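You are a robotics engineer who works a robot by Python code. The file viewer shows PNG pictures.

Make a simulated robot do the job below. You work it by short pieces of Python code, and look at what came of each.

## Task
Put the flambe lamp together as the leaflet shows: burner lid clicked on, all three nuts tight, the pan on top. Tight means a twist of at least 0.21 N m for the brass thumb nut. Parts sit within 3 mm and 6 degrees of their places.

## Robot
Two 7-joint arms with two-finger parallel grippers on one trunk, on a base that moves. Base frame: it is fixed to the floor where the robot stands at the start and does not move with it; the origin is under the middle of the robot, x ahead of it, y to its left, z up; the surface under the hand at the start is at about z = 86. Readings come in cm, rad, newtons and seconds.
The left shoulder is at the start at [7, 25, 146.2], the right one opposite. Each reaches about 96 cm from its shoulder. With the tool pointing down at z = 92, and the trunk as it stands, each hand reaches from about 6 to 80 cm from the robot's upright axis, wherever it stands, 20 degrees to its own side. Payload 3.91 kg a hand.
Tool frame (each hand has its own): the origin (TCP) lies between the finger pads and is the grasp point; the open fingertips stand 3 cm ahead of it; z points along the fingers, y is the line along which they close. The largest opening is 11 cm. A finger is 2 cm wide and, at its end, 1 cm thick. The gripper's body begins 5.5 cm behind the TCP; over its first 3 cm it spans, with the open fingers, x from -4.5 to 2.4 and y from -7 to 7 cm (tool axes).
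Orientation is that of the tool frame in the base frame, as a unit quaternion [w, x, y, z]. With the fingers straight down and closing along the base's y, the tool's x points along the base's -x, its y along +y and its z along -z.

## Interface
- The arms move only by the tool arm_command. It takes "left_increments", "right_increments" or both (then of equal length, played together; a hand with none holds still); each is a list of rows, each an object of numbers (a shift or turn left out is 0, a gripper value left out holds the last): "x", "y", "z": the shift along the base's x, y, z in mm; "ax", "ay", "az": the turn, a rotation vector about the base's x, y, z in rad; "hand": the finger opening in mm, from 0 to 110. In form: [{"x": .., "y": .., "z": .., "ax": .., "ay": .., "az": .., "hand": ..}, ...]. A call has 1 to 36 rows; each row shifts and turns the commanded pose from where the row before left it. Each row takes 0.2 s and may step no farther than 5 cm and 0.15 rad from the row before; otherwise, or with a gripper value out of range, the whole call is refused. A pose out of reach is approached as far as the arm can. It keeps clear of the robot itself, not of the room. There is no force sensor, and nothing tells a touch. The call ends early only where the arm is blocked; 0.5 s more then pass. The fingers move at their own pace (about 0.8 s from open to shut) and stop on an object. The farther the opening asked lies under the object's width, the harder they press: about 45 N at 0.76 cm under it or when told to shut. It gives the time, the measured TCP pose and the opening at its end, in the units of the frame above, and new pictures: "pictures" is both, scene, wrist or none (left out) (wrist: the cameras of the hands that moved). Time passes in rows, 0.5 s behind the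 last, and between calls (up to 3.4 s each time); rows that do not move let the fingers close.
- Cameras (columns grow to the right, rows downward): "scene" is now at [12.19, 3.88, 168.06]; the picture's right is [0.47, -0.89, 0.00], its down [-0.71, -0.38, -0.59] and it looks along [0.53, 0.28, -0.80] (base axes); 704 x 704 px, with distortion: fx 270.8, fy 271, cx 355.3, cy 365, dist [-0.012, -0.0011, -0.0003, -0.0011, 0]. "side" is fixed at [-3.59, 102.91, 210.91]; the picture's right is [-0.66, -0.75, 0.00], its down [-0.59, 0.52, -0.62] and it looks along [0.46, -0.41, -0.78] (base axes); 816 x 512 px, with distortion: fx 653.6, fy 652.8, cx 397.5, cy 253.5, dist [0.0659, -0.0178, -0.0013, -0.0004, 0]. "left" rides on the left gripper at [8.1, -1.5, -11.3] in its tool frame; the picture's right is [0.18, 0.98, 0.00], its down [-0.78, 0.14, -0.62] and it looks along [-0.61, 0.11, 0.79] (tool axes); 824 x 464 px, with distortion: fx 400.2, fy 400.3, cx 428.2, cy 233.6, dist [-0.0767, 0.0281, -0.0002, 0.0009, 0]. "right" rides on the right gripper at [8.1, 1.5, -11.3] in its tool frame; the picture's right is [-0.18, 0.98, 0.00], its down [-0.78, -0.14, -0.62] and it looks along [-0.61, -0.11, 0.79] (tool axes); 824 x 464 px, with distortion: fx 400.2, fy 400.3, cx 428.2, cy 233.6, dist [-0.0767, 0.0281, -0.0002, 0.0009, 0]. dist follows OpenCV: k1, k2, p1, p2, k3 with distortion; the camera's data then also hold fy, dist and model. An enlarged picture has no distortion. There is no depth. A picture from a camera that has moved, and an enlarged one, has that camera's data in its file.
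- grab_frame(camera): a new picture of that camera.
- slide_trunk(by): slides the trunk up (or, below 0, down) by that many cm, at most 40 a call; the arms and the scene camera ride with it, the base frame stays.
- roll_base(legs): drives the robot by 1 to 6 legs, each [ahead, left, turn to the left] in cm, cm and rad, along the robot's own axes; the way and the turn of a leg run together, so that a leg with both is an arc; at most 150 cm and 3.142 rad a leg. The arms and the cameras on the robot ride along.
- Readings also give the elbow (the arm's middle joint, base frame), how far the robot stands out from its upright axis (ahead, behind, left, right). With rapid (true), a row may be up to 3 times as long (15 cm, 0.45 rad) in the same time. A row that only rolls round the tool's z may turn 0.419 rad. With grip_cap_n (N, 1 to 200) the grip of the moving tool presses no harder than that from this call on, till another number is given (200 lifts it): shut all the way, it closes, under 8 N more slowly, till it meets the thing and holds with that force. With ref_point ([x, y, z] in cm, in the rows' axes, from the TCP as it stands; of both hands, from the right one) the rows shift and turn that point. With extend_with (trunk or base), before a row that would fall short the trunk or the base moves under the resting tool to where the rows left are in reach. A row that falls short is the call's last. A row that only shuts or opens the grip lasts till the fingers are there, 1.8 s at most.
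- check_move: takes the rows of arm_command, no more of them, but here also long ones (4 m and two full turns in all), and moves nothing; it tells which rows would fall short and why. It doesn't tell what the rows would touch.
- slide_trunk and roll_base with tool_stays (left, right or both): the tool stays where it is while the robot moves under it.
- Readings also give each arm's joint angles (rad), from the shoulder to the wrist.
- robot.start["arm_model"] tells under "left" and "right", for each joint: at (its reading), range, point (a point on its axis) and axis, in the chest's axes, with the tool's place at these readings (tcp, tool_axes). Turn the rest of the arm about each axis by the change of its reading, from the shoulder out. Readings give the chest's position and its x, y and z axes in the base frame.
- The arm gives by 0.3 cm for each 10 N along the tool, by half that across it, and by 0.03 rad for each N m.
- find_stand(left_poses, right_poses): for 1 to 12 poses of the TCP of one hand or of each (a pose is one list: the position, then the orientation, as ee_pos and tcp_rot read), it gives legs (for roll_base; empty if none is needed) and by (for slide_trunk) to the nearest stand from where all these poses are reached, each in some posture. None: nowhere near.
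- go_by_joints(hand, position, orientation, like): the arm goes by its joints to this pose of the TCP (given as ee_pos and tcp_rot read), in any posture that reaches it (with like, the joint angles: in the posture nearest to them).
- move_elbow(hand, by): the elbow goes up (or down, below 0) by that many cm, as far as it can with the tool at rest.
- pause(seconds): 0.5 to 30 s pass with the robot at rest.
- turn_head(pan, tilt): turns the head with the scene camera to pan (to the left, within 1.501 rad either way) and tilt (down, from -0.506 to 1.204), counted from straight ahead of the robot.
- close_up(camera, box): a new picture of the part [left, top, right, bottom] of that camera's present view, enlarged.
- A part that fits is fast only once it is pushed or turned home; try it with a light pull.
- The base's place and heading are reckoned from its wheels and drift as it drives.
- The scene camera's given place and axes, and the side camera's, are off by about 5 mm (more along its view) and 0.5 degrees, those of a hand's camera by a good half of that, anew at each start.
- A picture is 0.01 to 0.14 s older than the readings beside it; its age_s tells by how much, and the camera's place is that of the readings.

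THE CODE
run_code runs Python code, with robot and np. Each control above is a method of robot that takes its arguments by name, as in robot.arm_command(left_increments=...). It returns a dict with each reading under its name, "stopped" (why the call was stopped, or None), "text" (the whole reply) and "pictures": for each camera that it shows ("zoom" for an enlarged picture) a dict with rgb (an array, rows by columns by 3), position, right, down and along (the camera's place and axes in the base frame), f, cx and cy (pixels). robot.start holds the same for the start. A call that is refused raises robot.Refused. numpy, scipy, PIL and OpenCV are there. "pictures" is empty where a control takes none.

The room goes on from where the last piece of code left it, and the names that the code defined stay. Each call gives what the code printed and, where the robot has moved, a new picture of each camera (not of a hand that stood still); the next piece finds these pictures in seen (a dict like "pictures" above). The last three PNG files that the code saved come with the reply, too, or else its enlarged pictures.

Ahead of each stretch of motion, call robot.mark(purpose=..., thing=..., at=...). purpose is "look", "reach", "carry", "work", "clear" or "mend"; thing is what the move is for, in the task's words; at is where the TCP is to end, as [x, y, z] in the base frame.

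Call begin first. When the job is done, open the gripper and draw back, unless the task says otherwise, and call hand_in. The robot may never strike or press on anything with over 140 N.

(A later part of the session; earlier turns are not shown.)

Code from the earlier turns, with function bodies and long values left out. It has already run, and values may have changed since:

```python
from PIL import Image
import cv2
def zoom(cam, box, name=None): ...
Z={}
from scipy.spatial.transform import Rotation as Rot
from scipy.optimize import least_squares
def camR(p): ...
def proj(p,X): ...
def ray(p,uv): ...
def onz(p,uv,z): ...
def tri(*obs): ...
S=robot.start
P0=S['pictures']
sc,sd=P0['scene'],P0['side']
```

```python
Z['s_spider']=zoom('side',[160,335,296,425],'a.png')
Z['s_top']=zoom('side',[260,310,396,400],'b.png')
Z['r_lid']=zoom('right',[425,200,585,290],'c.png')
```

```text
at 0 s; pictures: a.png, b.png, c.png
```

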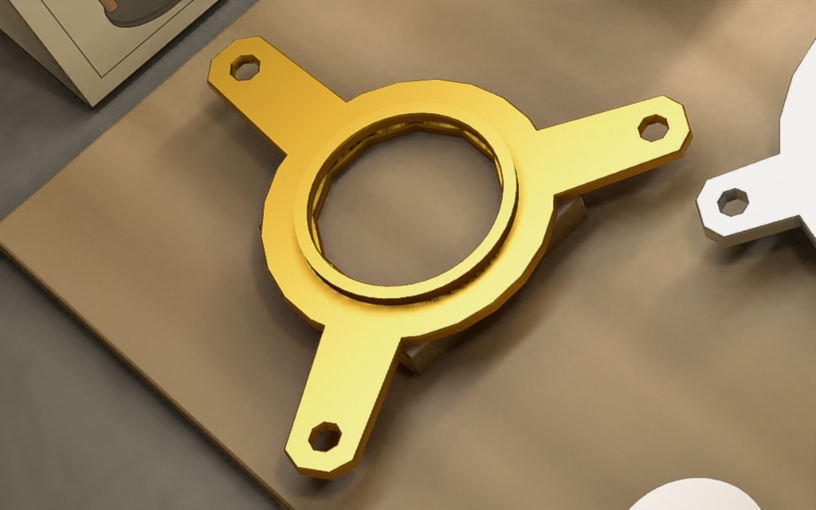

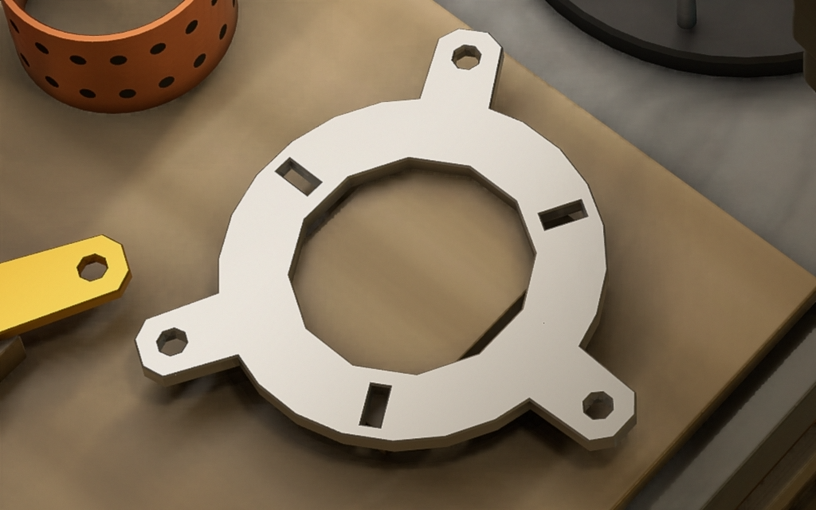

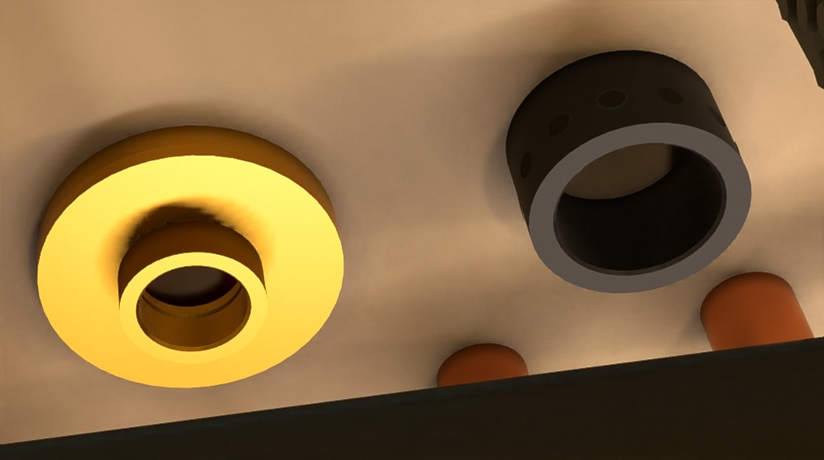

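```python
from scipy.ndimage import map_coordinates, gaussian_filter
def circ(c,r,th,n=None):
    th=np.asarray(th)
    if n is None: e1,e2=np.array([1.,0,0]),np.array([0,1.,0])
    else:
        n=np.asarray(n,float)/np.linalg.norm(n); e1=np.array([1.,0,0])-n*n[0]; e1/=np.linalg.norm(e1); e2=np.cross(n,e1)
    return np.asarray(c,float)+r*(np.outer(np.cos(th),e1)+np.outer(np.sin(th),e2))
def backz(p,UV,z):
    UV=np.atleast_2d(np.asarray(UV,float))
    d=np.c_[(UV[:,0]-p['cx'])/p['f'],(UV[:,1]-p['cy'])/p.get('fy',p['f']),np.ones(len(UV))]@camR(p)
    o=np.array(p['position'],float); return o+d*((z-o[2])/d[:,2])[:,None]
def edges_along(p,uv,nrm,search,pol=0,sig=1.0,minstr=1.0):
    key='_sm%.1f'%sig
    if key not in p: p[key]=np.stack([gaussian_filter(np.sqrt(p['rgb'][...,k].astype(np.float32)*128),sig) for k in range(3)],-1)
    im=p[key]; s=np.arange(-search,search+.01,0.25); out=[];idx=[]
    H,W=im.shape[:2]
    for i,(q,nn) in enumerate(zip(uv,nrm)):
        if not(2<q[0]<W-3 and 2<q[1]<H-3): continue
        t=np.array([-nn[1],nn[0]]); pr=0
        for o in(-1.5,0,1.5):
            pts=q+o*t+np.outer(s,nn)
            pr=pr+np.stack([map_coordinates(im[...,k],[pts[:,1],pts[:,0]],order=1,mode='nearest') for k in range(3)],-1)/3
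        g=np.gradient(gaussian_filter(pr,(1.5,0)),axis=0)*4
        m=np.linalg.norm(g,axis=1)
        if pol: m=m*(np.sign(g.sum(1))==pol)
        j=int(np.argmax(m*(1-0.3*(s/search)**2)))
        while 0<j<len(s)-1 and max(m[j-1],m[j+1])>m[j]: j+=1 if m[j+1]>m[j-1] else -1
        if j in(0,len(s)-1) or m[j]<minstr: continue
        den=m[j-1]-2*m[j]+m[j+1]; off=0.5*(m[j-1]-m[j+1])/den if den<0 else 0
        out.append(q+nn*(s[j]+off*.25)); idx.append(i)
    return np.array(out),np.array(idx)
def fitcirc(p,c,r,search=6,arc=None,pol=0,fixr=False,n=90,iters=3,minstr=1.0,sig=1.0):
    """arc: list of (a0,a1) degrees, counted from the side nearest to the camera"""
    c=np.array(c,float); d=np.array(p['position'])-c; a0=np.arctan2(d[1],d[0])
    th=np.linspace(0,2*np.pi,n,endpoint=False) if arc is None else a0+np.concatenate([np.radians(np.linspace(a,b,max(6,int(n*(b-a)/360*1.5)))) for a,b in arc])
    for it in range(iters):
        uv=proj(p,circ(c,r,th)); t=proj(p,circ(c,r,th+1e-3))-uv; t/=np.linalg.norm(t,axis=1)[:,None]
        nr=np.c_[t[:,1],-t[:,0]]; nr*=np.sign(((uv-proj(p,c))*nr).sum(1))[:,None]
        E,idx=edges_along(p,uv,nr,max(2.5,search/(1+it)),pol,sig=sig,minstr=minstr)
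        if len(E)<5: return None
        X=backz(p,E,c[2]); sc_=p['f']/np.linalg.norm(d)
        f=lambda q:(np.hypot(X[:,0]-q[0],X[:,1]-q[1])-(r if fixr else q[2]))*sc_
        q=np.array([c[0],c[1],r])
        for fs in ((search/3,0.7) if it==0 else (0.5,)): q=least_squares(f,q,loss='cauchy',f_scale=fs).x
        res=f(q); c[:2]=q[:2]; r=r if fixr else q[2]
    ok=np.abs(res)<1.2
    return dict(c=c,r=r,uv=proj(p,c)[0],E=E[ok],rms=float(np.sqrt(np.mean(res[ok]**2))) if ok.any() else 9,frac=ok.sum()/len(th),p=p)
def draw(p,items,name,crop=None,scale=1,gain=1.0):
    im=np.clip(p['rgb'].astype(float)*gain,0,255).astype(np.uint8); o=np.zeros(2)
    if crop is not None: im=im[crop[1]:crop[3],crop[0]:crop[2]]; o=np.array(crop[:2],float)
    im=np.ascontiguousarray(cv2.resize(im,None,fx=scale,fy=scale,interpolation=cv2.INTER_CUBIC))
    T=lambda uv:(((np.asarray(uv)-o+.5)*scale-.5)*16).round().astype(np.int32)
    for it in items:
        if it is None: continue
        if isinstance(it,dict):
            for e in it['E']: cv2.circle(im,tuple(T(e).tolist()),14,(0,255,0),-1,cv2.LINE_AA,4)
            cv2.circle(im,tuple(T(it['uv']).tolist()),24,(255,0,0),-1,cv2.LINE_AA,4)
        elif isinstance(it,tuple):
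            for e in proj(p,circ(it[0],it[1],np.linspace(0,2*np.pi,60,endpoint=False))): cv2.circle(im,tuple(T(e).tolist()),12,(0,255,255),-1,cv2.LINE_AA,4)
        else:
            for e in proj(p,it): cv2.circle(im,tuple(T(e).tolist()),22,(255,0,255),-1,cv2.LINE_AA,4)
    if name: Image.fromarray(im).save(name)
    return im
def circ_from(p,pts,z):
    X=backz(p,pts,z); A=np.c_[2*X[:,:2],np.ones(len(X))]; s=np.linalg.lstsq(A,(X[:,:2]**2).sum(1),rcond=None)[0]
    return np.array([s[0],s[1],z]),float(np.sqrt(s[2]+s[0]**2+s[1]**2))
# tank
print('tank top',tri((Z['l_tank'],(450,289)),(Z['sL'],(389,415))))
print('lid boss',tri((Z['r_lid'],(193,307)),(Z['s_fin'],(317,293))))
print('collar',tri((Z['r_lid'],(640,206)),(Z['s_fin'],(199,400))))
print('nut near',tri((Z['rR'],(561,118)),(Z['sR'],(573,425))))
for nm,p,pts,z in [('tank top',Z['l_tank'],[(279,345),(545,150),(634,230),(380,421)],90.3),('tank bot',Z['l_tank'],[(173,240),(400,58),(260,112)],87.0),('tank hole',Z['l_tank'],[(380,316),(490,235),(528,270),(420,348)],90.3),
  ('lid top',Z['r_lid'],[(38,280),(195,155),(344,268),(190,387)],88.0),('lid bot',Z['r_lid'],[(42,235),(195,126),(328,205)],87.0),('boss',Z['r_lid'],[(120,312),(195,252),(268,303),(195,362)],89.1),('boss in',Z['r_lid'],[(136,310),(195,266),(251,305),(195,351)],89.1),
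  ('collar',Z['r_lid'],[(529,222),(660,123),(751,195),(620,293)],89.2),('collar in',Z['r_lid'],[(553,220),(655,142),(727,198),(625,274)],89.2),
  ('nut',Z['rR'],[(520,124),(565,82),(603,113),(558,155)],88.2),('nut hole',Z['rR'],[(547,120),(562,106),(576,118),(561,132)],88.2),
  ('wind',Z['hL'],[(505,189),(570,141),(634,180),(568,224)],91.9),('ring',Z['lB'],[(281,320),(355,266),(453,345),(380,394)],88.0),('ring in',Z['lB'],[(292,322),(357,274),(443,343),(378,386)],88.0),
  ('pan',Z['sR'],[(239,97),(350,30),(462,105),(350,179)],89.5),('wick',Z['s_fin'],[(321,120),(344,104),(367,120),(344,137)],91.5),
  ('cu',Z['s_fin'],[(124,248),(147,231),(171,248),(147,266)],92.2),('cu in',Z['s_fin'],[(136,248),(147,239),(160,248),(147,257)],92.2),
  ('spider',Z['s_spider'],[(262,230),(440,80),(556,205),(470,325)],89),('lip',Z['s_spider'],[(294,210),(415,102),(516,190),(390,299)],89.5),('spider holes',Z['s_spider'],[(245,68),(653,128),(324,437)],89),
  ('top',Z['s_top'],[(219,265),(380,101),(607,265),(400,441)],89.2),('top in',Z['s_top'],[(290,274),(410,158),(536,255),(415,375)],89.2),('top holes',Z['s_top'],[(467,57),(172,342),(598,405)],89.2),('slots',Z['s_top'],[(298,176),(563,214),(375,405)],89.2)]:
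    print(nm,circ_from(p,pts,z))
```

```text
tank top (array([49.852, 86.201, 90.541]), [0.11, 0.11])
lid boss (array([69.089,  2.279, 89.197]), [0.11, 0.11])
collar (array([67.886, 10.922, 89.408]), [0.07, 0.07])
nut near (array([59.811,  9.356, 88.446]), [0.14, 0.14])
tank top (array([49.879, 86.496, 90.3  ]), 2.8008052299621595)
tank bot (array([49.831, 86.39 , 87.   ]), 2.840256879927858)
tank hole (array([49.894, 86.519, 90.3  ]), 1.1702328731263985)
lid top (array([69.472,  2.245, 88.   ]), 3.125169264474584)
lid bot (array([69.396,  2.236, 87.   ]), 3.016147462445682)
boss (array([69.356,  2.254, 89.1  ]), 1.4745942823560083)
boss in (array([69.382,  2.242, 89.1  ]), 1.1435630326686659)
collar (array([68.273, 10.957, 89.2  ]), 2.0893743520601604)
collar in (array([68.245, 10.962, 89.2  ]), 1.6294230385559878)
nut (array([60.174,  9.416, 88.2  ]), 1.419410470025499)
nut hole (array([60.163,  9.421, 88.2  ]), 0.5028118398355986)
wind (array([75.817, 69.468, 91.9  ]), 4.493830890351211)
ring (array([64.717, 45.545, 88.   ]), 3.265836360454764)
ring in (array([64.681, 45.557, 88.   ]), 2.8618378733171483)
pan (array([88.834, -0.124, 89.5  ]), 7.504731331087578)
wick (array([74.125, -4.518, 91.5  ]), 1.045717199657313)
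cu (array([73.805,  8.32 , 92.2  ]), 1.0349372724466206)
cu in (array([73.812,  8.287, 92.2  ]), 0.5311756007201653)
spider (array([68.279, 85.984, 89.   ]), 5.3883784425261245)
lip (array([68.489, 85.951, 89.5  ]), 4.024997725386374)
spider holes (array([68.424, 85.965, 89.   ]), 9.177863853864116)
top (array([57.326, 68.356, 89.2  ]), 7.238378802666001)
top in (array([57.284, 68.382, 89.2  ]), 4.578066020640819)
top holes (array([57.339, 68.393, 89.2  ]), 9.188909077138488)
slots (array([57.338, 68.38 , 89.2  ]), 5.905148752229041)
at 0 s; pictures: none, as the robot has not moved
```

```python
LOG=[]
robot.mark(purpose="reach",thing="stand in front of the lamp base",at=[47.5,96.8,111.5])
r=robot.roll_base(legs=[[15.25,35.67,0.166]])
print(r['text'])
last=r
```

```text
time: 2.9
left_ee_pos: [46.22, 96.86, 111.29]
left_tcp_rot: [-0.001, -0.086, 0.996, -0.002]
left_gripper_width: 10.99
left_joint angles: [-0.017, 1.379, -0.244, 1.873, 1.306, -1.384, 0.349]
left_elbow: [9.87, 101.06, 137.6]
right_ee_pos: [61.4, 47.19, 108.01]
right_tcp_rot: [-0.002, -0.087, 0.996, -0.002]
right_gripper_width: 10.96
right_joint angles: [0.559, 0.049, -0.834, 1.696, 0.483, -2.014, 0.96]
right_elbow: [45.63, 16.12, 113.03]
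trunk travel left (down, up): [-89.6, 4.4]
robot x, y, heading: [12.64, 36.37, 0.175]
stands out: [55.8, 29.0, 72.0, 32.5]
chest position: [12.8, 36.78, 146.12]
chest axes: [[0.9849, 0.1731, -0.0033], [-0.1731, 0.9849, -0.0031], [0.0027, 0.0036, 1.0]]
head pan, tilt: [0.485, 0.932]
at 3 s; pictures: scene, right, left, side
```

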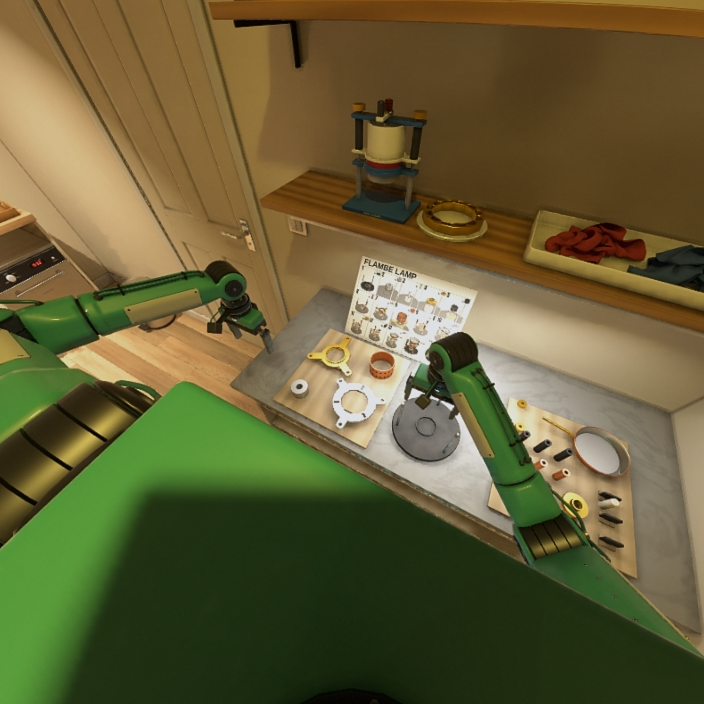

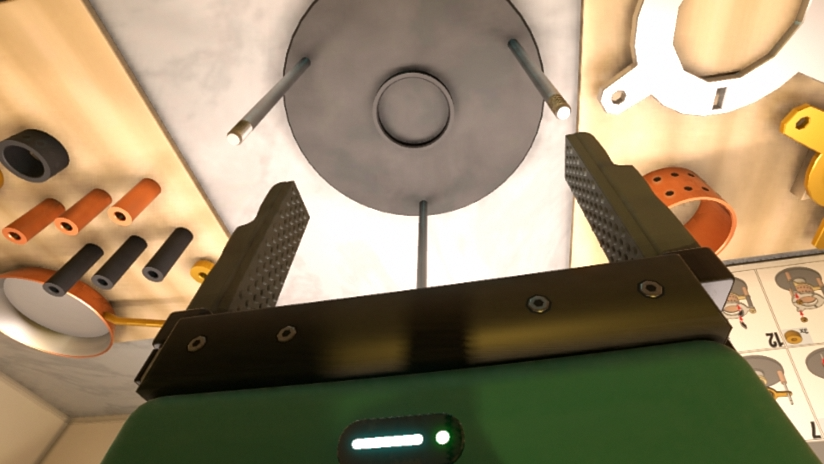

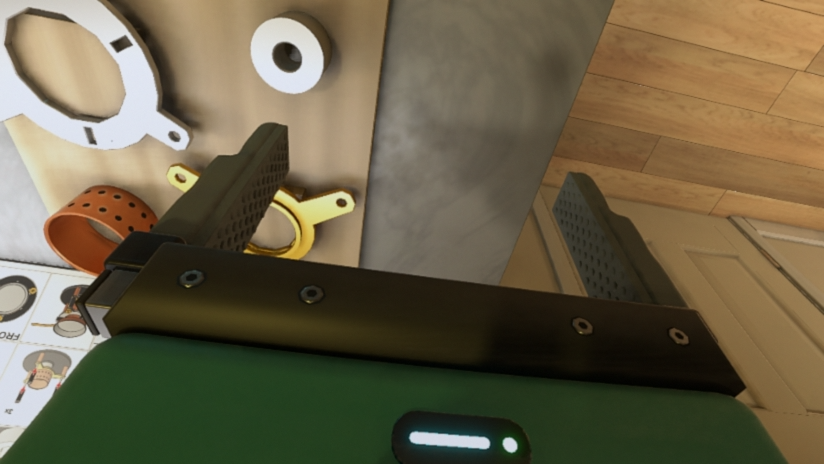

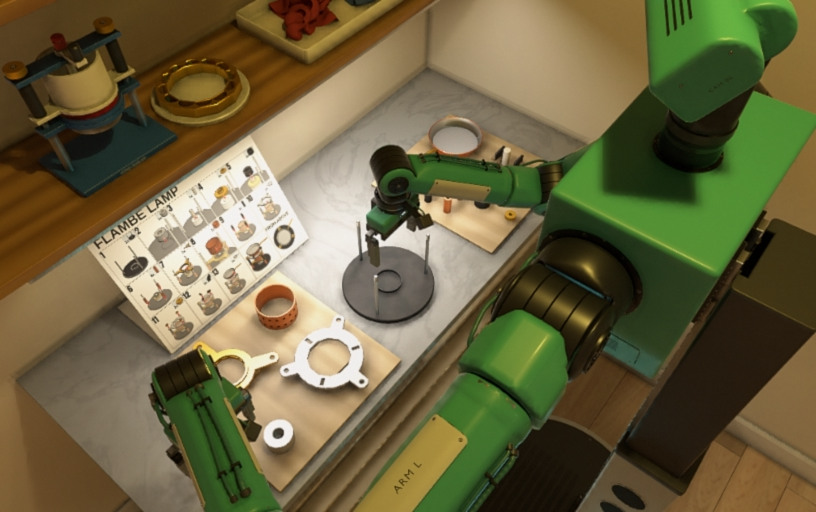

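```python
EPOCH=1
SZ={'scene':(704,704),'side':(816,512),'left':(824,464),'right':(824,464)}
CAL={c:np.zeros(6) for c in SZ}
for k,p in Z.items():
    f=np.array(p['position']); p['ep']=0
    p['cam']=min(P0,key=lambda c:np.linalg.norm(P0[c]['position']-f))
def zoom(cam, box, name=None):
    r=robot.close_up(camera=cam, box=[int(round(b)) for b in box])
    p=r['pictures']['zoom']; p['cam']=cam; p['ep']=EPOCH
    if name: Image.fromarray(p['rgb']).save(name)
    return p
Z['r1_base']=zoom('right',[210,0,600,220],'a.png')
Z['h1_R']=zoom('scene',[490,385,665,560],'b.png')
Z['h1_L']=zoom('scene',[270,310,420,460],'c.png')
for k,v in seen.items(): print(k,{a:b for a,b in v.items() if a in('position','right','down','along')})
```

```text
scene {'position': array([ 23.8 ,  42.35, 168.05]), 'right': array([ 0.612, -0.791,  0.001]), 'down': array([-0.636, -0.493, -0.593]), 'along': array([ 0.469,  0.362, -0.805])}
right {'position': array([ 53.35,  47.15, 119.17]), 'right': array([ 0.006,  1.   , -0.005]), 'down': array([ 0.79 , -0.002,  0.613]), 'along': array([ 0.613, -0.008, -0.79 ])}
left {'position': array([ 38.64,  94.18, 122.51]), 'right': array([-0.347,  0.938, -0.002]), 'down': array([0.74 , 0.276, 0.613]), 'along': array([ 0.576,  0.211, -0.79 ])}
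side {'position': array([ -3.59, 102.91, 210.91]), 'right': array([-0.662, -0.75 ,  0.   ]), 'down': array([-0.588,  0.519, -0.62 ]), 'along': array([ 0.465, -0.41 , -0.785])}
at 3 s; pictures: a.png, b.png, c.png
```

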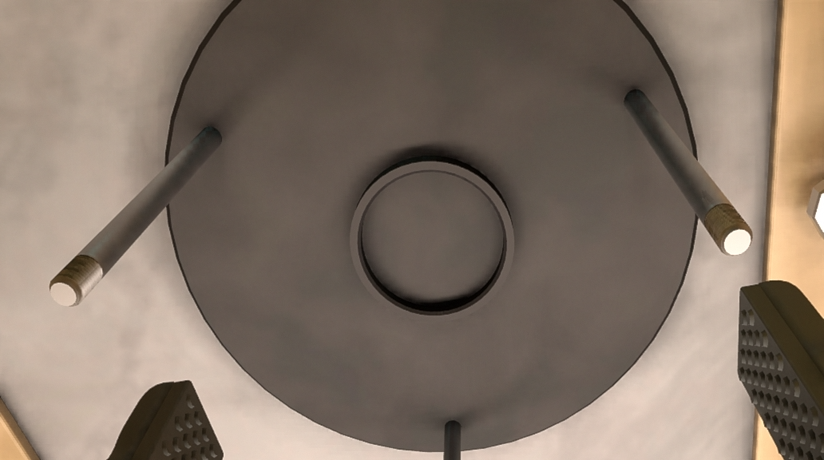

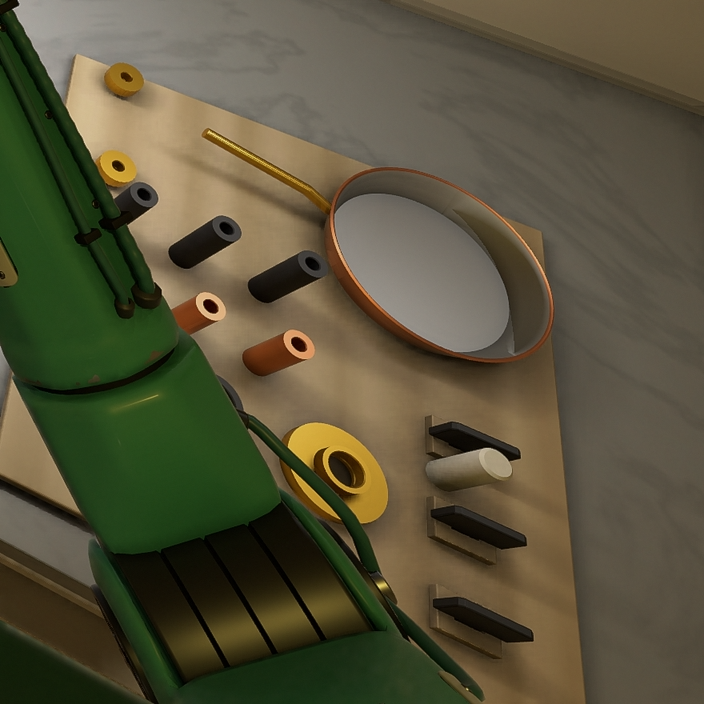

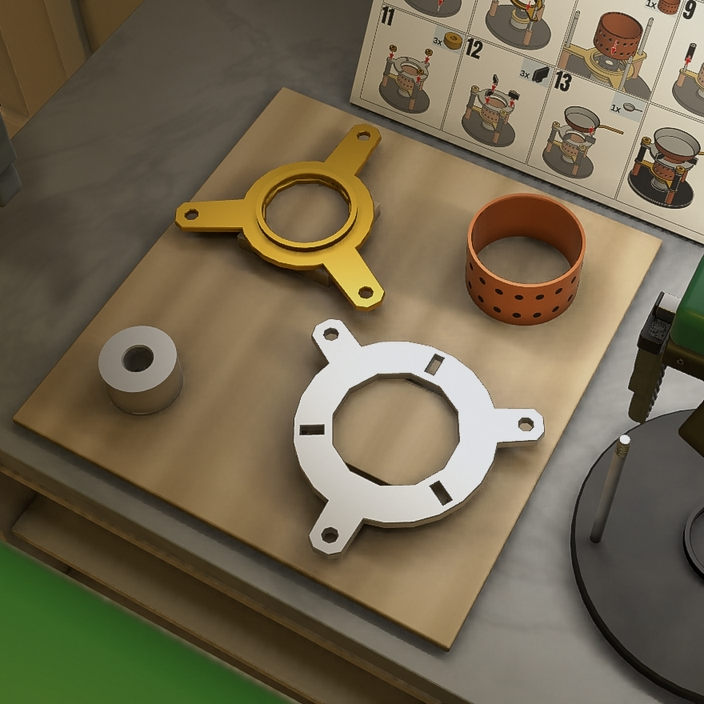

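```python
from scipy.sparse import lil_matrix
PRE=np.zeros(3)      # planar drift of the frame before the drive
EPN={}               # reading noise per (cam, epoch)
def corr(p,cal=None,pre=None,epn=None):
    cal=CAL[p['cam']] if cal is None else cal; pre=PRE if pre is None else pre
    if epn is None: epn=EPN.get((p['cam'],p['ep']),np.zeros(6))
    R=camR(p.get('nom',p)); o=np.array(p.get('nom',p)['position'],float); d=cal+epn
    o=o+R.T@d[:3]; R=Rot.from_rotvec(d[3:]).as_matrix()@R
    if p['ep']==0 or p['cam']=='side':
        c,s=np.cos(pre[2]),np.sin(pre[2]); M=np.array([[c,-s,0],[s,c,0],[0,0,1]]); pv=np.array([12.6,36.4,0])
        o=M@(o-pv)+pv+[pre[0],pre[1],0]; R=R@M.T
    q=dict(p); q['nom']={k:p.get('nom',p)[k] for k in('position','right','down','along')}
    q.update(position=o,right=R[0],down=R[1],along=R[2]); return q
OBS=[]  # dicts: name, p (no rgb), uv, sig (px)
def slim(p):
    q={k:v for k,v in p.items() if k not in('rgb','nom') and not k.startswith('_')}
    q.update(p.get('nom',{})); return q
def addobs(name,p,uv,sig=1.0,rho=None): OBS.append(dict(name=name,p=slim(p),uv=np.array(uv,float),sig=sig,rho=rho))
F={}
ZG={}  # name -> group with a common height
def BA(obs=None,verbose=True,eps=(0.02,0.0007),extra=None):
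    global PRE
    obs=OBS if obs is None else obs
    from collections import Counter
    cnt=Counter(o['name'] for o in obs)
    for n in cnt:
        if n not in F and cnt[n]>1: F[n]=tri(*[(corr(o['p']),o['uv']) for o in obs if o['name']==n])[0]
    obs=[o for o in obs if o['name'] in F]
    names=sorted({o['name'] for o in obs}); cams=list(SZ); eks=sorted({(o['p']['cam'],o['p']['ep']) for o in obs if o['p']['cam']!='side'})
    ni={n:27+6*len(eks)+3*i for i,n in enumerate(names)}; ei={k:27+6*i for i,k in enumerate(eks)}
    x0=np.concatenate([np.concatenate([CAL[c] for c in cams]),PRE]+[EPN.get(k,np.zeros(6)) for k in eks]+[F[n] for n in names])
    keys=sorted({(o['p']['cam'],o['p']['ep'] if o['p']['cam']!='side' else 0) for o in obs}); G={}
    for k in keys:
        ii=[i for i,o in enumerate(obs) if o['p']['cam']==k[0] and (k[0]=='side' or o['p']['ep']==k[1])]
        p0=obs[ii[0]]['p']; R0=camR(p0); D=[]
        for i in ii:
            o=obs[i]; D.append(camR(o['p'])@ray(o['p'],o['uv'])[1])
        D=np.array(D); G[k]=(ii,p0,D[:,:2]/D[:,2:],np.array([obs[i]['p']['f']/obs[i]['sig'] for i in ii]),np.array([ni[obs[i]['name']] for i in ii]))
    pri=np.concatenate([[.35,.35,.6,.006,.006,.006]]*2+[[.2,.2,.3,.0035,.0035,.0035]]*2+[[.6,.6,.012]]+[[eps[0]]*3+[eps[1]]*3]*len(eks))
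    grp={}
    for n in names:
        if n in ZG: grp.setdefault(ZG[n],[]).append(ni[n]+2)
    Fz=np.concatenate([F[n] for n in names])
    def res(x,raw=False):
        out=np.zeros((len(obs),2))
        for k,(ii,p0,xy,w,idx) in G.items():
            ci=cams.index(k[0]); q=corr(p0,x[6*ci:6*ci+6],x[24:27],x[ei[k]:ei[k]+6] if k in ei else np.zeros(6))
            X=x[idx[:,None]+np.arange(3)]; c=(X-q['position'])@np.array([q['right'],q['down'],q['along']]).T
            out[ii]=(c[:,:2]/c[:,2:]-xy)*w[:,None]
        if raw: return out
        n_=np.linalg.norm(out,axis=1,keepdims=True); out=out*np.sqrt(2*4*(np.sqrt(1+n_**2/4)-1))/np.maximum(n_,1e-9)
        ex=[(x[g]-x[g].mean())/0.01 for g in grp.values() if len(g)>1]
        if extra: ex.append(extra(x,ni))
        return np.concatenate([out.ravel(),x[:len(pri)]/pri,(x[len(pri):]-Fz)/5.0]+ex)
    sol=least_squares(res,x0,method='lm',x_scale=np.concatenate([pri,np.ones(3*len(names))*.1])); x=sol.x
    for i,c in enumerate(cams): CAL[c]=x[6*i:6*i+6]
    PRE=x[24:27]
    for k in eks: EPN[k]=x[ei[k]:ei[k]+6]
    for n in names: F[n]=x[ni[n]:ni[n]+3].copy()
    rr=res(x,True); sd_=np.sqrt(np.diag(np.linalg.inv(sol.jac.T@sol.jac)))
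    global FSD; FSD={n:sd_[ni[n]:ni[n]+3] for n in names}
    if verbose:
        for i,c in enumerate(cams): print(c,CAL[c][:3],np.degrees(CAL[c][3:]),'sd',sd_[6*i:6*i+3],np.degrees(sd_[6*i+3:6*i+6]))
        print('pre',PRE,'rms',np.sqrt((rr**2).mean()),len(obs))
        for o,e in zip(obs,rr):
            if np.linalg.norm(e)>3: print('  big',o['name'],o['p']['cam'],o['p']['ep'],e)
    return sol
MAN={'rodA':{'sB':(291,62),'hB':(381,142)},'rodB':{'sB':(359.5,280),'hB':(143,253),'r1_base':(737,242),'h1_L':(625,439)},'rodC':{'hB':(397,340),'r1_base':(63,294)},
'ring':{'hB':(330,393),'lB':(366,329),'r1_base':(433,240)},'nut3':{'sR':(61,262),'hR':(207,85),'h1_R':(126,76)},'nut2':{'sR':(176,320),'h1_R':(118,166)},'nut1':{'rR':(561,118),'sR':(573,425)},
'cu1':{'sR':(319,355),'hR':(160,270)},'cu2':{'sR':(373,301),'hR':(255,293),'h1_R':(210,306)},'cu3':{'sR':(425,249),'hR':(352,316),'h1_R':(299,345)},
'bk1':{'sR':(240,298),'hR':(183,185),'h1_R':(142,195)},'bk2':{'sR':(295,246),'hR':(277,207),'h1_R':(226,229)},'bk3':{'sR':(348,195),'h1_R':(312,264)},
'th1':{'s_top':(467,57),'hL':(570,356),'lL':(81,351),'h1_L':(526,425)},'th2':{'s_top':(598,405),'hL':(357,479),'lL':(294,105),'h1_L':(330,535)},'th3':{'s_top':(172,342),'h1_L':(331,334)},
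'sh1':{'s_spider':(245,68),'hL':(407,117),'h1_L':(363,135)},'sh2':{'s_spider':(653,128),'h1_L':(366,292)},'sh3':{'s_spider':(324,437),'lL':(633,420),'h1_L':(191,214)},
'wind':{'sL':(381,78),'hL':(568,183),'h1_L':(526,240)},'tank':{'l_tank':(453,290),'sL':(389,415),'h1_L':(137,358)},'boss':{'r_lid':(193,306),'s_fin':(317,293),'h1_R':(345,469)},
'collar':{'r_lid':(640,206),'s_fin':(199,400)},'wick':{'s_fin':(344,118),'h1_R':(496,465)},'pan':{'sR':(350,102),'h1_R':(437,261)},
'cornerR':{'sR':(6,301),'hR':(157,74),'h1_R':(76,55)},'cornerL':{'lL':(55,28),'hL':(493,571),'h1_L':(447,647),'sL':(704,233)}}
for n,d in MAN.items():
    for k,uv in d.items(): addobs(n,Z[k],uv,2.0)
for n,uv in [('cu1',(121,214)),('cu2',(67,226)),('cu3',(16,235)),('bk1',(153,274)),('bk2',(103,282)),('bk3',(55,290)),('th1',(619,97)),('sh2',(802,123)),('collar',(21,160))]:
    p=dict(seen['right'],cam='right',ep=1); addobs(n,p,uv,1.2)
for n,uv in [('tank',(287,57)),('th3',(174,137)),('sh2',(181,177)),('sh3',(342,202))]:
    p=dict(seen['left'],cam='left',ep=1); addobs(n,p,uv,1.2)
for g,ns in dict(rod=['rodA','rodB','rodC'],nut=['nut1','nut2','nut3'],cu=['cu1','cu2','cu3'],bk=['bk1','bk2','bk3'],th=['th1','th2','th3'],sh=['sh1','sh2','sh3']).items():
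    for n in ns: ZG[n]=g
sol=BA()
for n in F: print(n,F[n],FSD[n])
```

```text
scene [ 0.252  0.143 -0.312] [0.158 0.213 0.166] sd [0.222 0.228 0.265] [0.141 0.133 0.128]
side [ 0.027  0.025 -0.071] [-0.023  0.055 -0.033] sd [0.303 0.299 0.452] [0.12  0.131 0.14 ]
left [-0.036  0.097  0.261] [0.043 0.122 0.042] sd [0.163 0.159 0.21 ] [0.175 0.151 0.135]
right [ 0.084 -0.093 -0.294] [-0.005  0.011 -0.013] sd [0.162 0.152 0.21 ] [0.166 0.147 0.133]
pre [0.173 0.114 0.006] rms 0.32139507750969903 87
rodA [ 74.211  46.484 101.322] [0.246 0.203 0.224]
rodB [ 59.975  53.42  101.322] [0.19  0.163 0.224]
rodC [ 61.174  37.504 101.322] [0.201 0.193 0.224]
ring [64.992 45.806 87.871] [0.237 0.184 0.309]
nut3 [91.535 24.306 88.45 ] [0.325 0.262 0.301]
nut2 [82.77  22.188 88.451] [0.305 0.271 0.301]
nut1 [60.129  9.881 88.451] [0.248 0.274 0.301]
cu1 [72.36  19.919 91.799] [0.25  0.25  0.273]
cu2 [73.522 14.195 91.799] [0.255 0.266 0.273]
cu3 [74.604  8.52  91.799] [0.263 0.285 0.273]
bk1 [78.263 21.045 93.027] [0.264 0.25  0.275]
bk2 [79.376 15.339 93.026] [0.271 0.268 0.275]
bk3 [80.519  9.653 93.027] [0.285 0.298 0.275]
th1 [63.331 61.67  89.083] [0.208 0.167 0.243]
th2 [48.406 67.258 89.083] [0.184 0.164 0.243]
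th3 [60.734 77.418 89.083] [0.211 0.17  0.243]
sh1 [77.647 87.975 88.788] [0.264 0.195 0.247]
sh2 [65.369 77.814 88.787] [0.213 0.174 0.247]
sh3 [62.738 93.589 88.788] [0.218 0.19  0.247]
wind [74.969 69.922 91.799] [0.284 0.201 0.323]
tank [49.979 86.562 90.263] [0.19  0.174 0.244]
boss [69.509  2.79  89.155] [0.278 0.298 0.319]
collar [68.103 11.478 89.519] [0.245 0.271 0.269]
wick [74.355 -3.625 92.059] [0.468 0.541 0.644]
pan [88.907  0.918 90.052] [0.591 0.526 0.698]
cornerR [92.491 28.206 86.733] [0.349 0.256 0.36 ]
cornerL [47.959 56.949 86.324] [0.206 0.177 0.334]
at 3 s; pictures: none, as the robot has not moved
```

```python
def live(cam):
    p=robot.grab_frame(camera=cam)['pictures'][cam]; p['cam']=cam; p['ep']=EPOCH; return p
_LIVE={}
def cur(cam):
    k=(cam,EPOCH)
    if k not in _LIVE: _LIVE[k]=live(cam)
    return _LIVE[k]
def look(cam,X,half=2.0,maxz=6.0):
    p=corr(cur(cam)); X=np.array(X,float); uv=proj(p,X)[0]; W,H=SZ[cam]
    dep=(X-p['position'])@camR(p)[2]; h=half*p['f']/dep*1.1
    hh=max(h,H/maxz/2); hw=hh*W/H
    if hh>H/2: hh,hw=H/2,W/2
    cx=min(max(uv[0],hw),W-hw); cy=min(max(uv[1],hh),H-hh)
    return corr(zoom(cam,[max(0,cx-hw),max(0,cy-hh),min(W,cx+hw),min(H,cy+hh)]))
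def tile(p,items,X,half,size=260,label='',gain=None):
    uv=proj(p,X)[0]; dep=(np.array(X)-p['position'])@camR(p)[2]; h=int(max(12,half*p['f']/dep*1.15)); H,W=p['rgb'].shape[:2]
    x0,y0=int(uv[0])-h,int(uv[1])-h; pad=2000
    crop=[max(0,x0),max(0,y0),min(W,x0+2*h),min(H,y0+2*h)]
    out=np.zeros((size,size,3),np.uint8)
    if crop[2]-crop[0]>4 and crop[3]-crop[1]>4:
        if gain is None: gain=min(3.0,235/max(1,np.percentile(p['rgb'][crop[1]:crop[3],crop[0]:crop[2]].max(2),97)))
        im=draw(p,items,None,crop,size/(2*h),gain); im=im[:size,:size]; out[:im.shape[0],:im.shape[1]]=im
    cv2.putText(out,label,(3,14),cv2.FONT_HERSHEY_SIMPLEX,0.45,(0,255,255),1,cv2.LINE_AA); return out
def montage(ts,name,cols=4):
    while len(ts)%cols: ts=ts+[np.zeros_like(ts[0])]
    Image.fromarray(np.vstack([np.hstack(ts[i:i+cols]) for i in range(0,len(ts),cols)])).save(name)
RAD={}
PEND=[]
def meas(name,cam,r=None,p=None,search=None,X=None,size=260,**kw):
    r=RAD[name] if r is None else r; X=F[name] if X is None else X
    p=look(cam,X,r*1.25+0.3) if p is None else corr(p)
    s=p['f']/np.linalg.norm(X-p['position'])
    f=fitcirc(p,X,r,search=search or max(4,min(0.12*s,0.4*r*s)),**kw)
    lab='%d %s %s'%(len(PEND),name,cam)
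    if f is None: print(lab,'no fit'); PEND.append((name,None,tile(p,[(X,r)],X,r*1.25+.2,size,lab))); return None
    print(lab,'d',f['c'][:2]-X[:2],'r %.3f rms %.2f frac %.2f px/cm %.0f'%(f['r'],f['rms'],f['frac'],s))
    PEND.append((name,f,tile(p,[f],f['c'],r*1.25+.2,size,lab))); return f
def show(name='a.png',cols=4): montage([t for _,_,t in PEND],name,cols)
def accept(skip=(),sig=0.6):
    for i,(n,f,t) in enumerate(PEND):
        if f is None or i in skip: continue
        p=f['p']; OBS[:]=[o for o in OBS if not(o['name']==n and o['p']['cam']==p['cam'] and (o['p']['ep']==p['ep'] or p['cam']=='side'))]
        addobs(n,p,f['uv'],sig,rho=f['r']/np.linalg.norm(f['c']-p['position']))
    PEND.clear()
RAD.update(rodA=.3,rodB=.3,rodC=.3,ring=3.27,tank=2.8,boss=1.47,collar=2.09,wind=4.5,pan=7.5,wick=.85)
for n in F:
    if n[:2] in('cu','bk'): RAD[n]=1.0
    if n[:3]=='nut': RAD[n]=1.4
    if n[:2] in('th','sh'): RAD[n]=.53
for n in ['rodB','rodC','ring','cu1','cu2','cu3','bk1','bk2','bk3','th1','sh2']: meas(n,'right')
for n in ['tank','th3','sh2','sh3']: meas(n,'left')
for n in ['rodA','rodB','rodC','ring','tank']: meas(n,'side')
show('a.png',5)
```

```text
0 rodB right d [ 0.003 -0.001] r 0.298 rms 0.17 frac 1.00 px/cm 111
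1 rodC right d [ 0.02  -0.016] r 0.298 rms 0.22 frac 1.00 px/cm 101
2 ring right d [-0.019 -0.   ] r 3.254 rms 0.56 frac 0.62 px/cm 44
3 cu1 right d [ 0.14  -0.145] r 1.002 rms 0.16 frac 1.00 px/cm 50
4 cu2 right d [ 0.068 -0.13 ] r 1.001 rms 0.15 frac 1.00 px/cm 46
5 cu3 right d [ 0.077 -0.17 ] r 1.001 rms 0.22 frac 1.00 px/cm 42
6 bk1 right d [ 0.109 -0.127] r 0.999 rms 0.17 frac 0.97 px/cm 49
7 bk2 right d [ 0.094 -0.134] r 1.001 rms 0.24 frac 0.99 px/cm 44
8 bk3 right d [ 0.039 -0.156] r 1.000 rms 0.20 frac 1.00 px/cm 41
9 th1 right d [ 0.028 -0.018] r 0.566 rms 0.58 frac 0.83 px/cm 63
10 sh2 right d [-0.011  0.046] r 0.568 rms 0.54 frac 0.92 px/cm 49
11 tank left d [0.017 0.01 ] r 2.807 rms 0.15 frac 1.00 px/cm 44
12 th3 left d [ 0.039 -0.002] r 0.567 rms 0.58 frac 0.93 px/cm 51
13 sh2 left d [0.051 0.014] r 0.504 rms 0.65 frac 0.81 px/cm 48
14 sh3 left d [ 0.067 -0.011] r 0.565 rms 0.55 frac 0.84 px/cm 57
15 rodA side d [0.164 0.014] r 0.294 rms 0.26 frac 1.00 px/cm 27
16 rodB side d [0.042 0.008] r 0.303 rms 0.21 frac 1.00 px/cm 29
17 rodC side d [0.029 0.015] r 0.292 rms 0.25 frac 1.00 px/cm 27
18 ring side d [0.076 0.024] r 3.157 rms 0.55 frac 0.71 px/cm 25
19 tank side d [0.029 0.016] r 2.806 rms 0.08 frac 1.00 px/cm 30
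at 3 s; pictures: a.png
```

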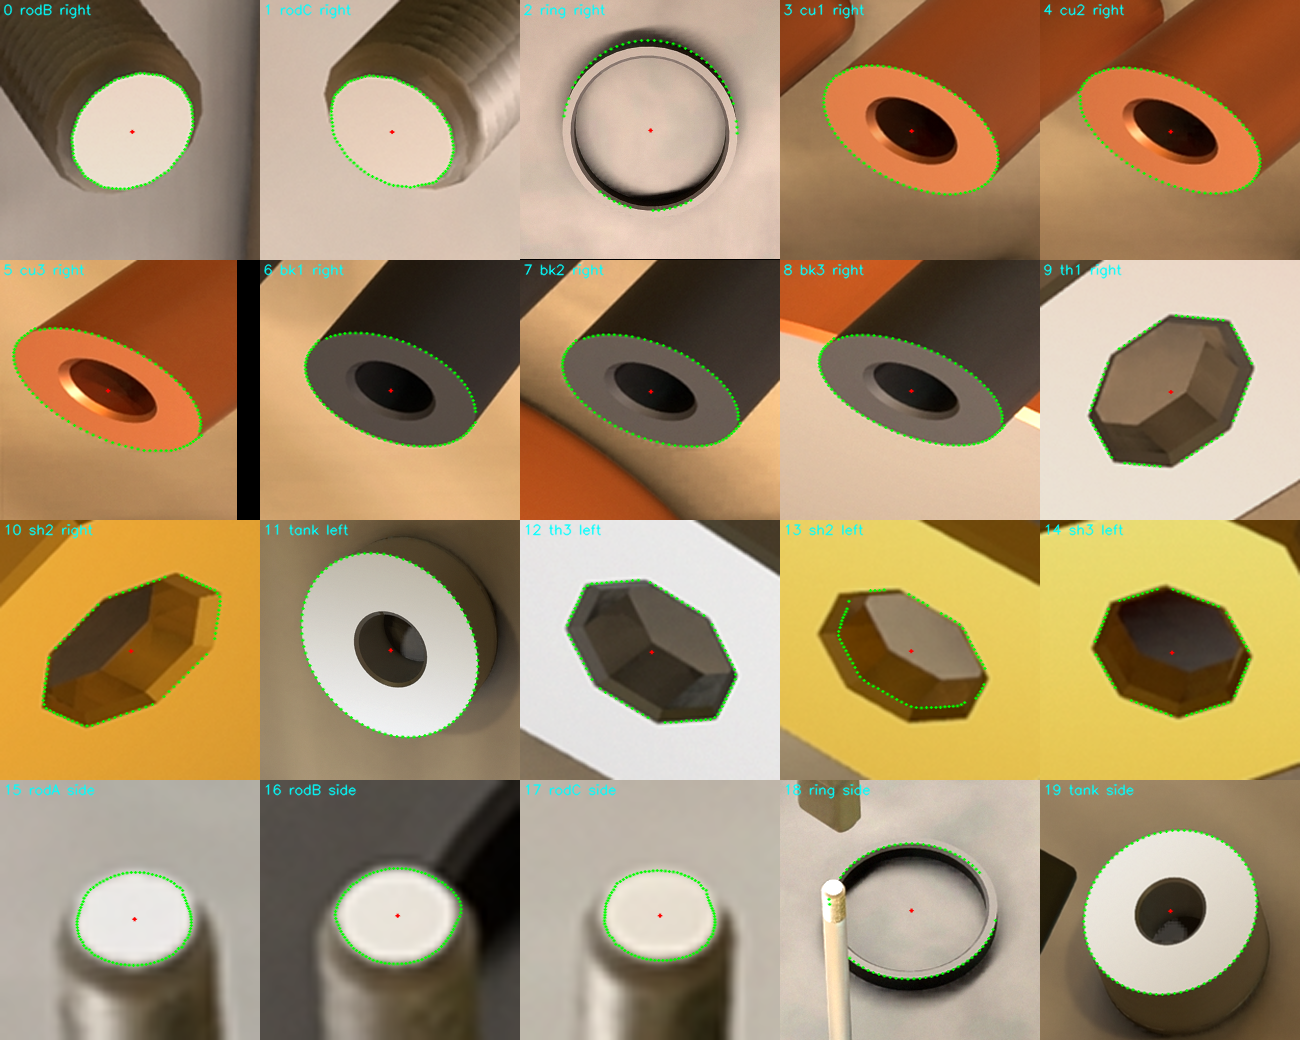

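```python
accept(skip=(2,13,18))
for n in F:
    if n[:2] in('th','sh'): RAD[n]=.567
for n in ['rodB','rodC','tank','wind','th1','th2','th3','sh1','sh2','sh3','cu2','cu3','bk2','bk3','nut2','nut3','boss','wick','pan']: meas(n,'scene',size=200)
for n in ['wind','th1','th2','th3','sh2','sh3','nut1','pan']: meas(n,'side',size=200)
meas('sh2','left',pol=1,size=200); meas('collar','right',size=200);meas('wind','left',size=200)
show('a.png',6)
```

```text
0 rodB scene d [0.03 0.04] r 0.293 rms 0.11 frac 1.00 px/cm 21
1 rodC scene d [0.052 0.084] r 0.297 rms 0.07 frac 1.00 px/cm 21
2 tank scene d [ 0.002 -0.032] r 2.798 rms 0.07 frac 1.00 px/cm 17
3 wind scene d [-0.014  0.005] r 4.303 rms 0.51 frac 0.74 px/cm 17
4 th1 scene d [0.018 0.01 ] r 0.561 rms 0.13 frac 1.00 px/cm 18
5 th2 scene d [ 0.027 -0.003] r 0.553 rms 0.13 frac 1.00 px/cm 19
6 th3 scene d [-0.036 -0.009] r 0.555 rms 0.10 frac 1.00 px/cm 17
7 sh1 scene d [-0.034  0.03 ] r 0.537 rms 0.42 frac 0.88 px/cm 15
8 sh2 scene d [-0.012  0.024] r 0.549 rms 0.10 frac 1.00 px/cm 17
9 sh3 scene d [-0.048 -0.053] r 0.524 rms 0.46 frac 1.00 px/cm 16
10 cu2 scene d [ 0.068 -0.023] r 1.000 rms 0.11 frac 1.00 px/cm 16
11 cu3 scene d [ 0.078 -0.05 ] r 1.000 rms 0.11 frac 1.00 px/cm 16
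12 bk2 scene d [ 0.07  -0.038] r 0.997 rms 0.23 frac 0.97 px/cm 16
13 bk3 scene d [ 0.024 -0.052] r 1.001 rms 0.27 frac 0.98 px/cm 16
14 nut2 scene d [ 0.088 -0.006] r 1.391 rms 0.21 frac 0.99 px/cm 16
15 nut3 scene d [0.076 0.019] r 1.390 rms 0.23 frac 0.99 px/cm 15
16 boss scene d [-0.072 -0.023] r 1.326 rms 0.57 frac 0.78 px/cm 15
17 wick scene d [0.026 0.062] r 0.973 rms 0.43 frac 1.00 px/cm 15
18 pan scene d [ 0.16  -0.069] r 7.454 rms 0.21 frac 0.99 px/cm 14
19 wind side d [0.135 0.025] r 4.450 rms 0.15 frac 1.00 px/cm 27
20 th1 side d [0.022 0.019] r 0.564 rms 0.24 frac 1.00 px/cm 27
21 th2 side d [0.014 0.014] r 0.560 rms 0.28 frac 1.00 px/cm 29
22 th3 side d [-0.016  0.01 ] r 0.563 rms 0.27 frac 1.00 px/cm 28
23 sh2 side d [0.008 0.003] r 0.565 rms 0.26 frac 1.00 px/cm 28
24 sh3 side d [-0.085  0.091] r 0.629 rms 0.60 frac 0.42 px/cm 28
25 nut1 side d [-0.047 -0.098] r 1.392 rms 0.20 frac 0.99 px/cm 24
26 pan side d [0.052 0.012] r 7.472 rms 0.28 frac 0.99 px/cm 21
27 sh2 left d [ 0.12 -0.04] r 0.572 rms 0.56 frac 0.94 px/cm 48
28 collar right d [0.157 0.073] r 2.080 rms 0.18 frac 0.79 px/cm 44
29 wind left d [-0.167  0.086] r 4.514 rms 0.65 frac 0.32 px/cm 24
at 3 s; pictures: a.png
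```

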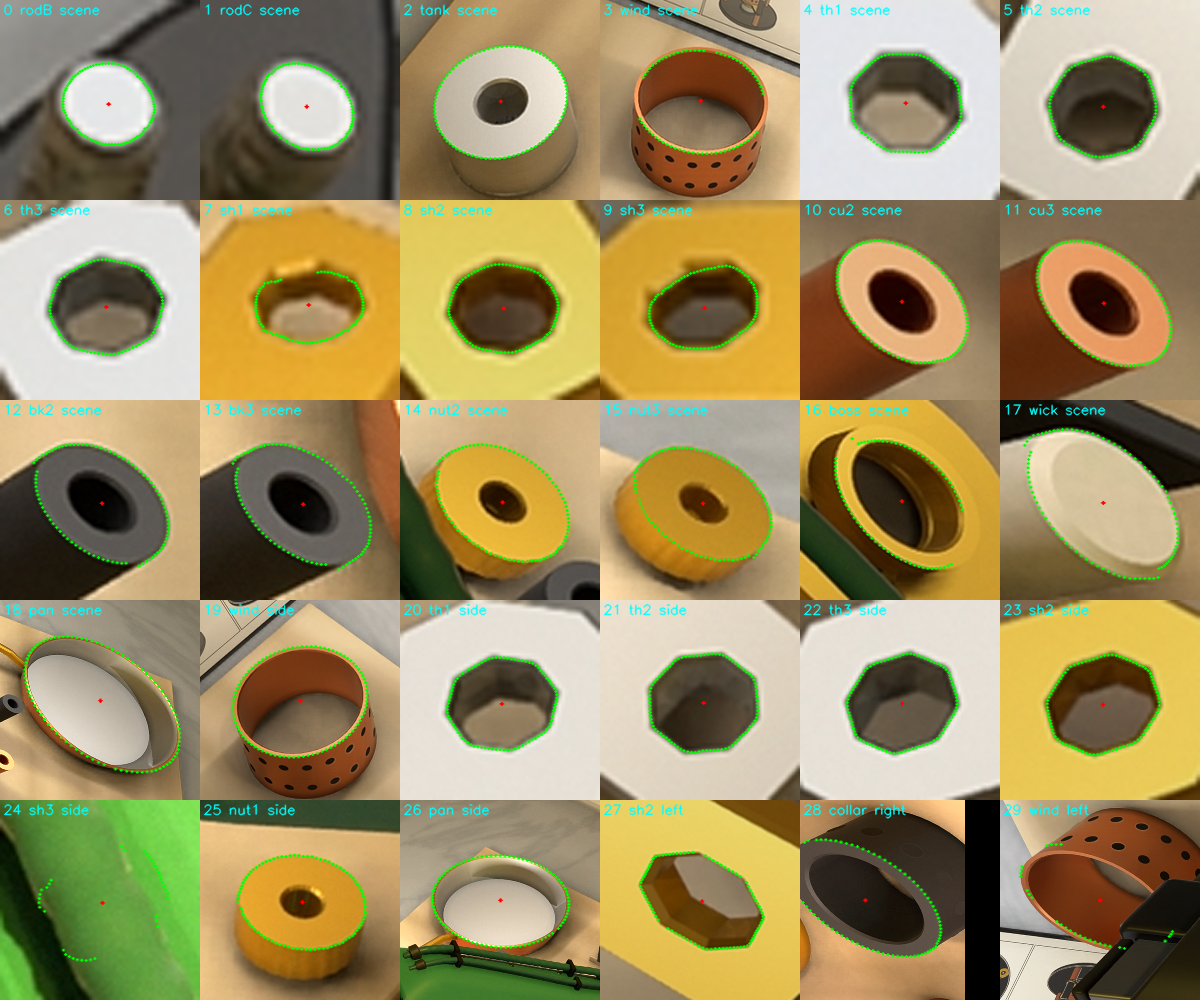

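```python
accept(skip=(3,7,9,16,17,18,19,24,26,28,29),sig=0.5)
for k,ns in [('sR',['nut2','nut3','cu1','cu2','cu3','bk1','bk2','bk3']),('hR',['nut3','cu1','cu2','bk1','bk2']),('s_spider',['sh1','sh3']),('lL',['th1','th2']),('r_lid',['collar']),('rR',['nut1']),('l_tank',['tank']),('hB',['rodA','rodB','rodC']),('hL',['th1','th2']),('s_fin',['collar'])]:
    for n in ns: meas(n,Z[k]['cam'],p=Z[k],size=200)
show('a.png',6)
```

```text
0 nut2 side d [0.009 0.031] r 1.389 rms 0.12 frac 0.97 px/cm 16
1 nut3 side d [-0.013  0.042] r 1.385 rms 0.31 frac 0.88 px/cm 15
2 cu1 side d [ 0.069 -0.087] r 1.002 rms 0.19 frac 1.00 px/cm 16
3 cu2 side d [-0.014 -0.065] r 1.001 rms 0.18 frac 1.00 px/cm 16
4 cu3 side d [-0.015 -0.087] r 1.001 rms 0.23 frac 1.00 px/cm 16
5 bk1 side d [ 0.02  -0.055] r 0.990 rms 0.22 frac 0.92 px/cm 16
6 bk2 side d [-0.013 -0.054] r 0.990 rms 0.19 frac 0.91 px/cm 16
7 bk3 side d [-0.054 -0.087] r 1.007 rms 0.32 frac 1.00 px/cm 16
8 nut3 scene d [-0.043 -0.041] r 1.390 rms 0.24 frac 0.88 px/cm 14
9 cu1 scene d [ 0.075 -0.022] r 0.999 rms 0.24 frac 1.00 px/cm 16
10 cu2 scene d [0.001 0.015] r 1.002 rms 0.21 frac 1.00 px/cm 16
11 bk1 scene d [ 0.013 -0.036] r 0.989 rms 0.16 frac 0.99 px/cm 16
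12 bk2 scene d [-0.01  -0.013] r 0.993 rms 0.19 frac 0.92 px/cm 16
13 sh1 side d [ 0.039 -0.014] r 0.568 rms 0.23 frac 1.00 px/cm 25
14 sh3 side d [ 0.023 -0.037] r 0.554 rms 0.25 frac 1.00 px/cm 27
15 th1 left d [0.061 0.021] r 0.547 rms 0.13 frac 1.00 px/cm 19
16 th2 left d [0.008 0.025] r 0.550 rms 0.18 frac 1.00 px/cm 22
17 collar right d [ 0.098 -0.021] r 2.085 rms 0.24 frac 0.98 px/cm 50
18 nut1 right d [0.062 0.012] r 1.404 rms 0.21 frac 1.00 px/cm 28
19 tank left d [0.03  0.007] r 2.799 rms 0.32 frac 1.00 px/cm 44
20 rodA scene d [0.096 0.31 ] r 0.411 rms 0.50 frac 0.73 px/cm 16
21 rodB scene d [-0.007  0.095] r 0.285 rms 0.18 frac 1.00 px/cm 17
22 rodC scene d [0.01  0.153] r 0.291 rms 0.07 frac 1.00 px/cm 19
23 th1 scene d [-0.007  0.028] r 0.524 rms 0.27 frac 1.00 px/cm 14
24 th2 scene d [ 0.006 -0.016] r 0.511 rms 0.32 frac 1.00 px/cm 15
25 collar side d [0.023 0.013] r 2.091 rms 0.15 frac 0.96 px/cm 23
at 3 s; pictures: a.png
```

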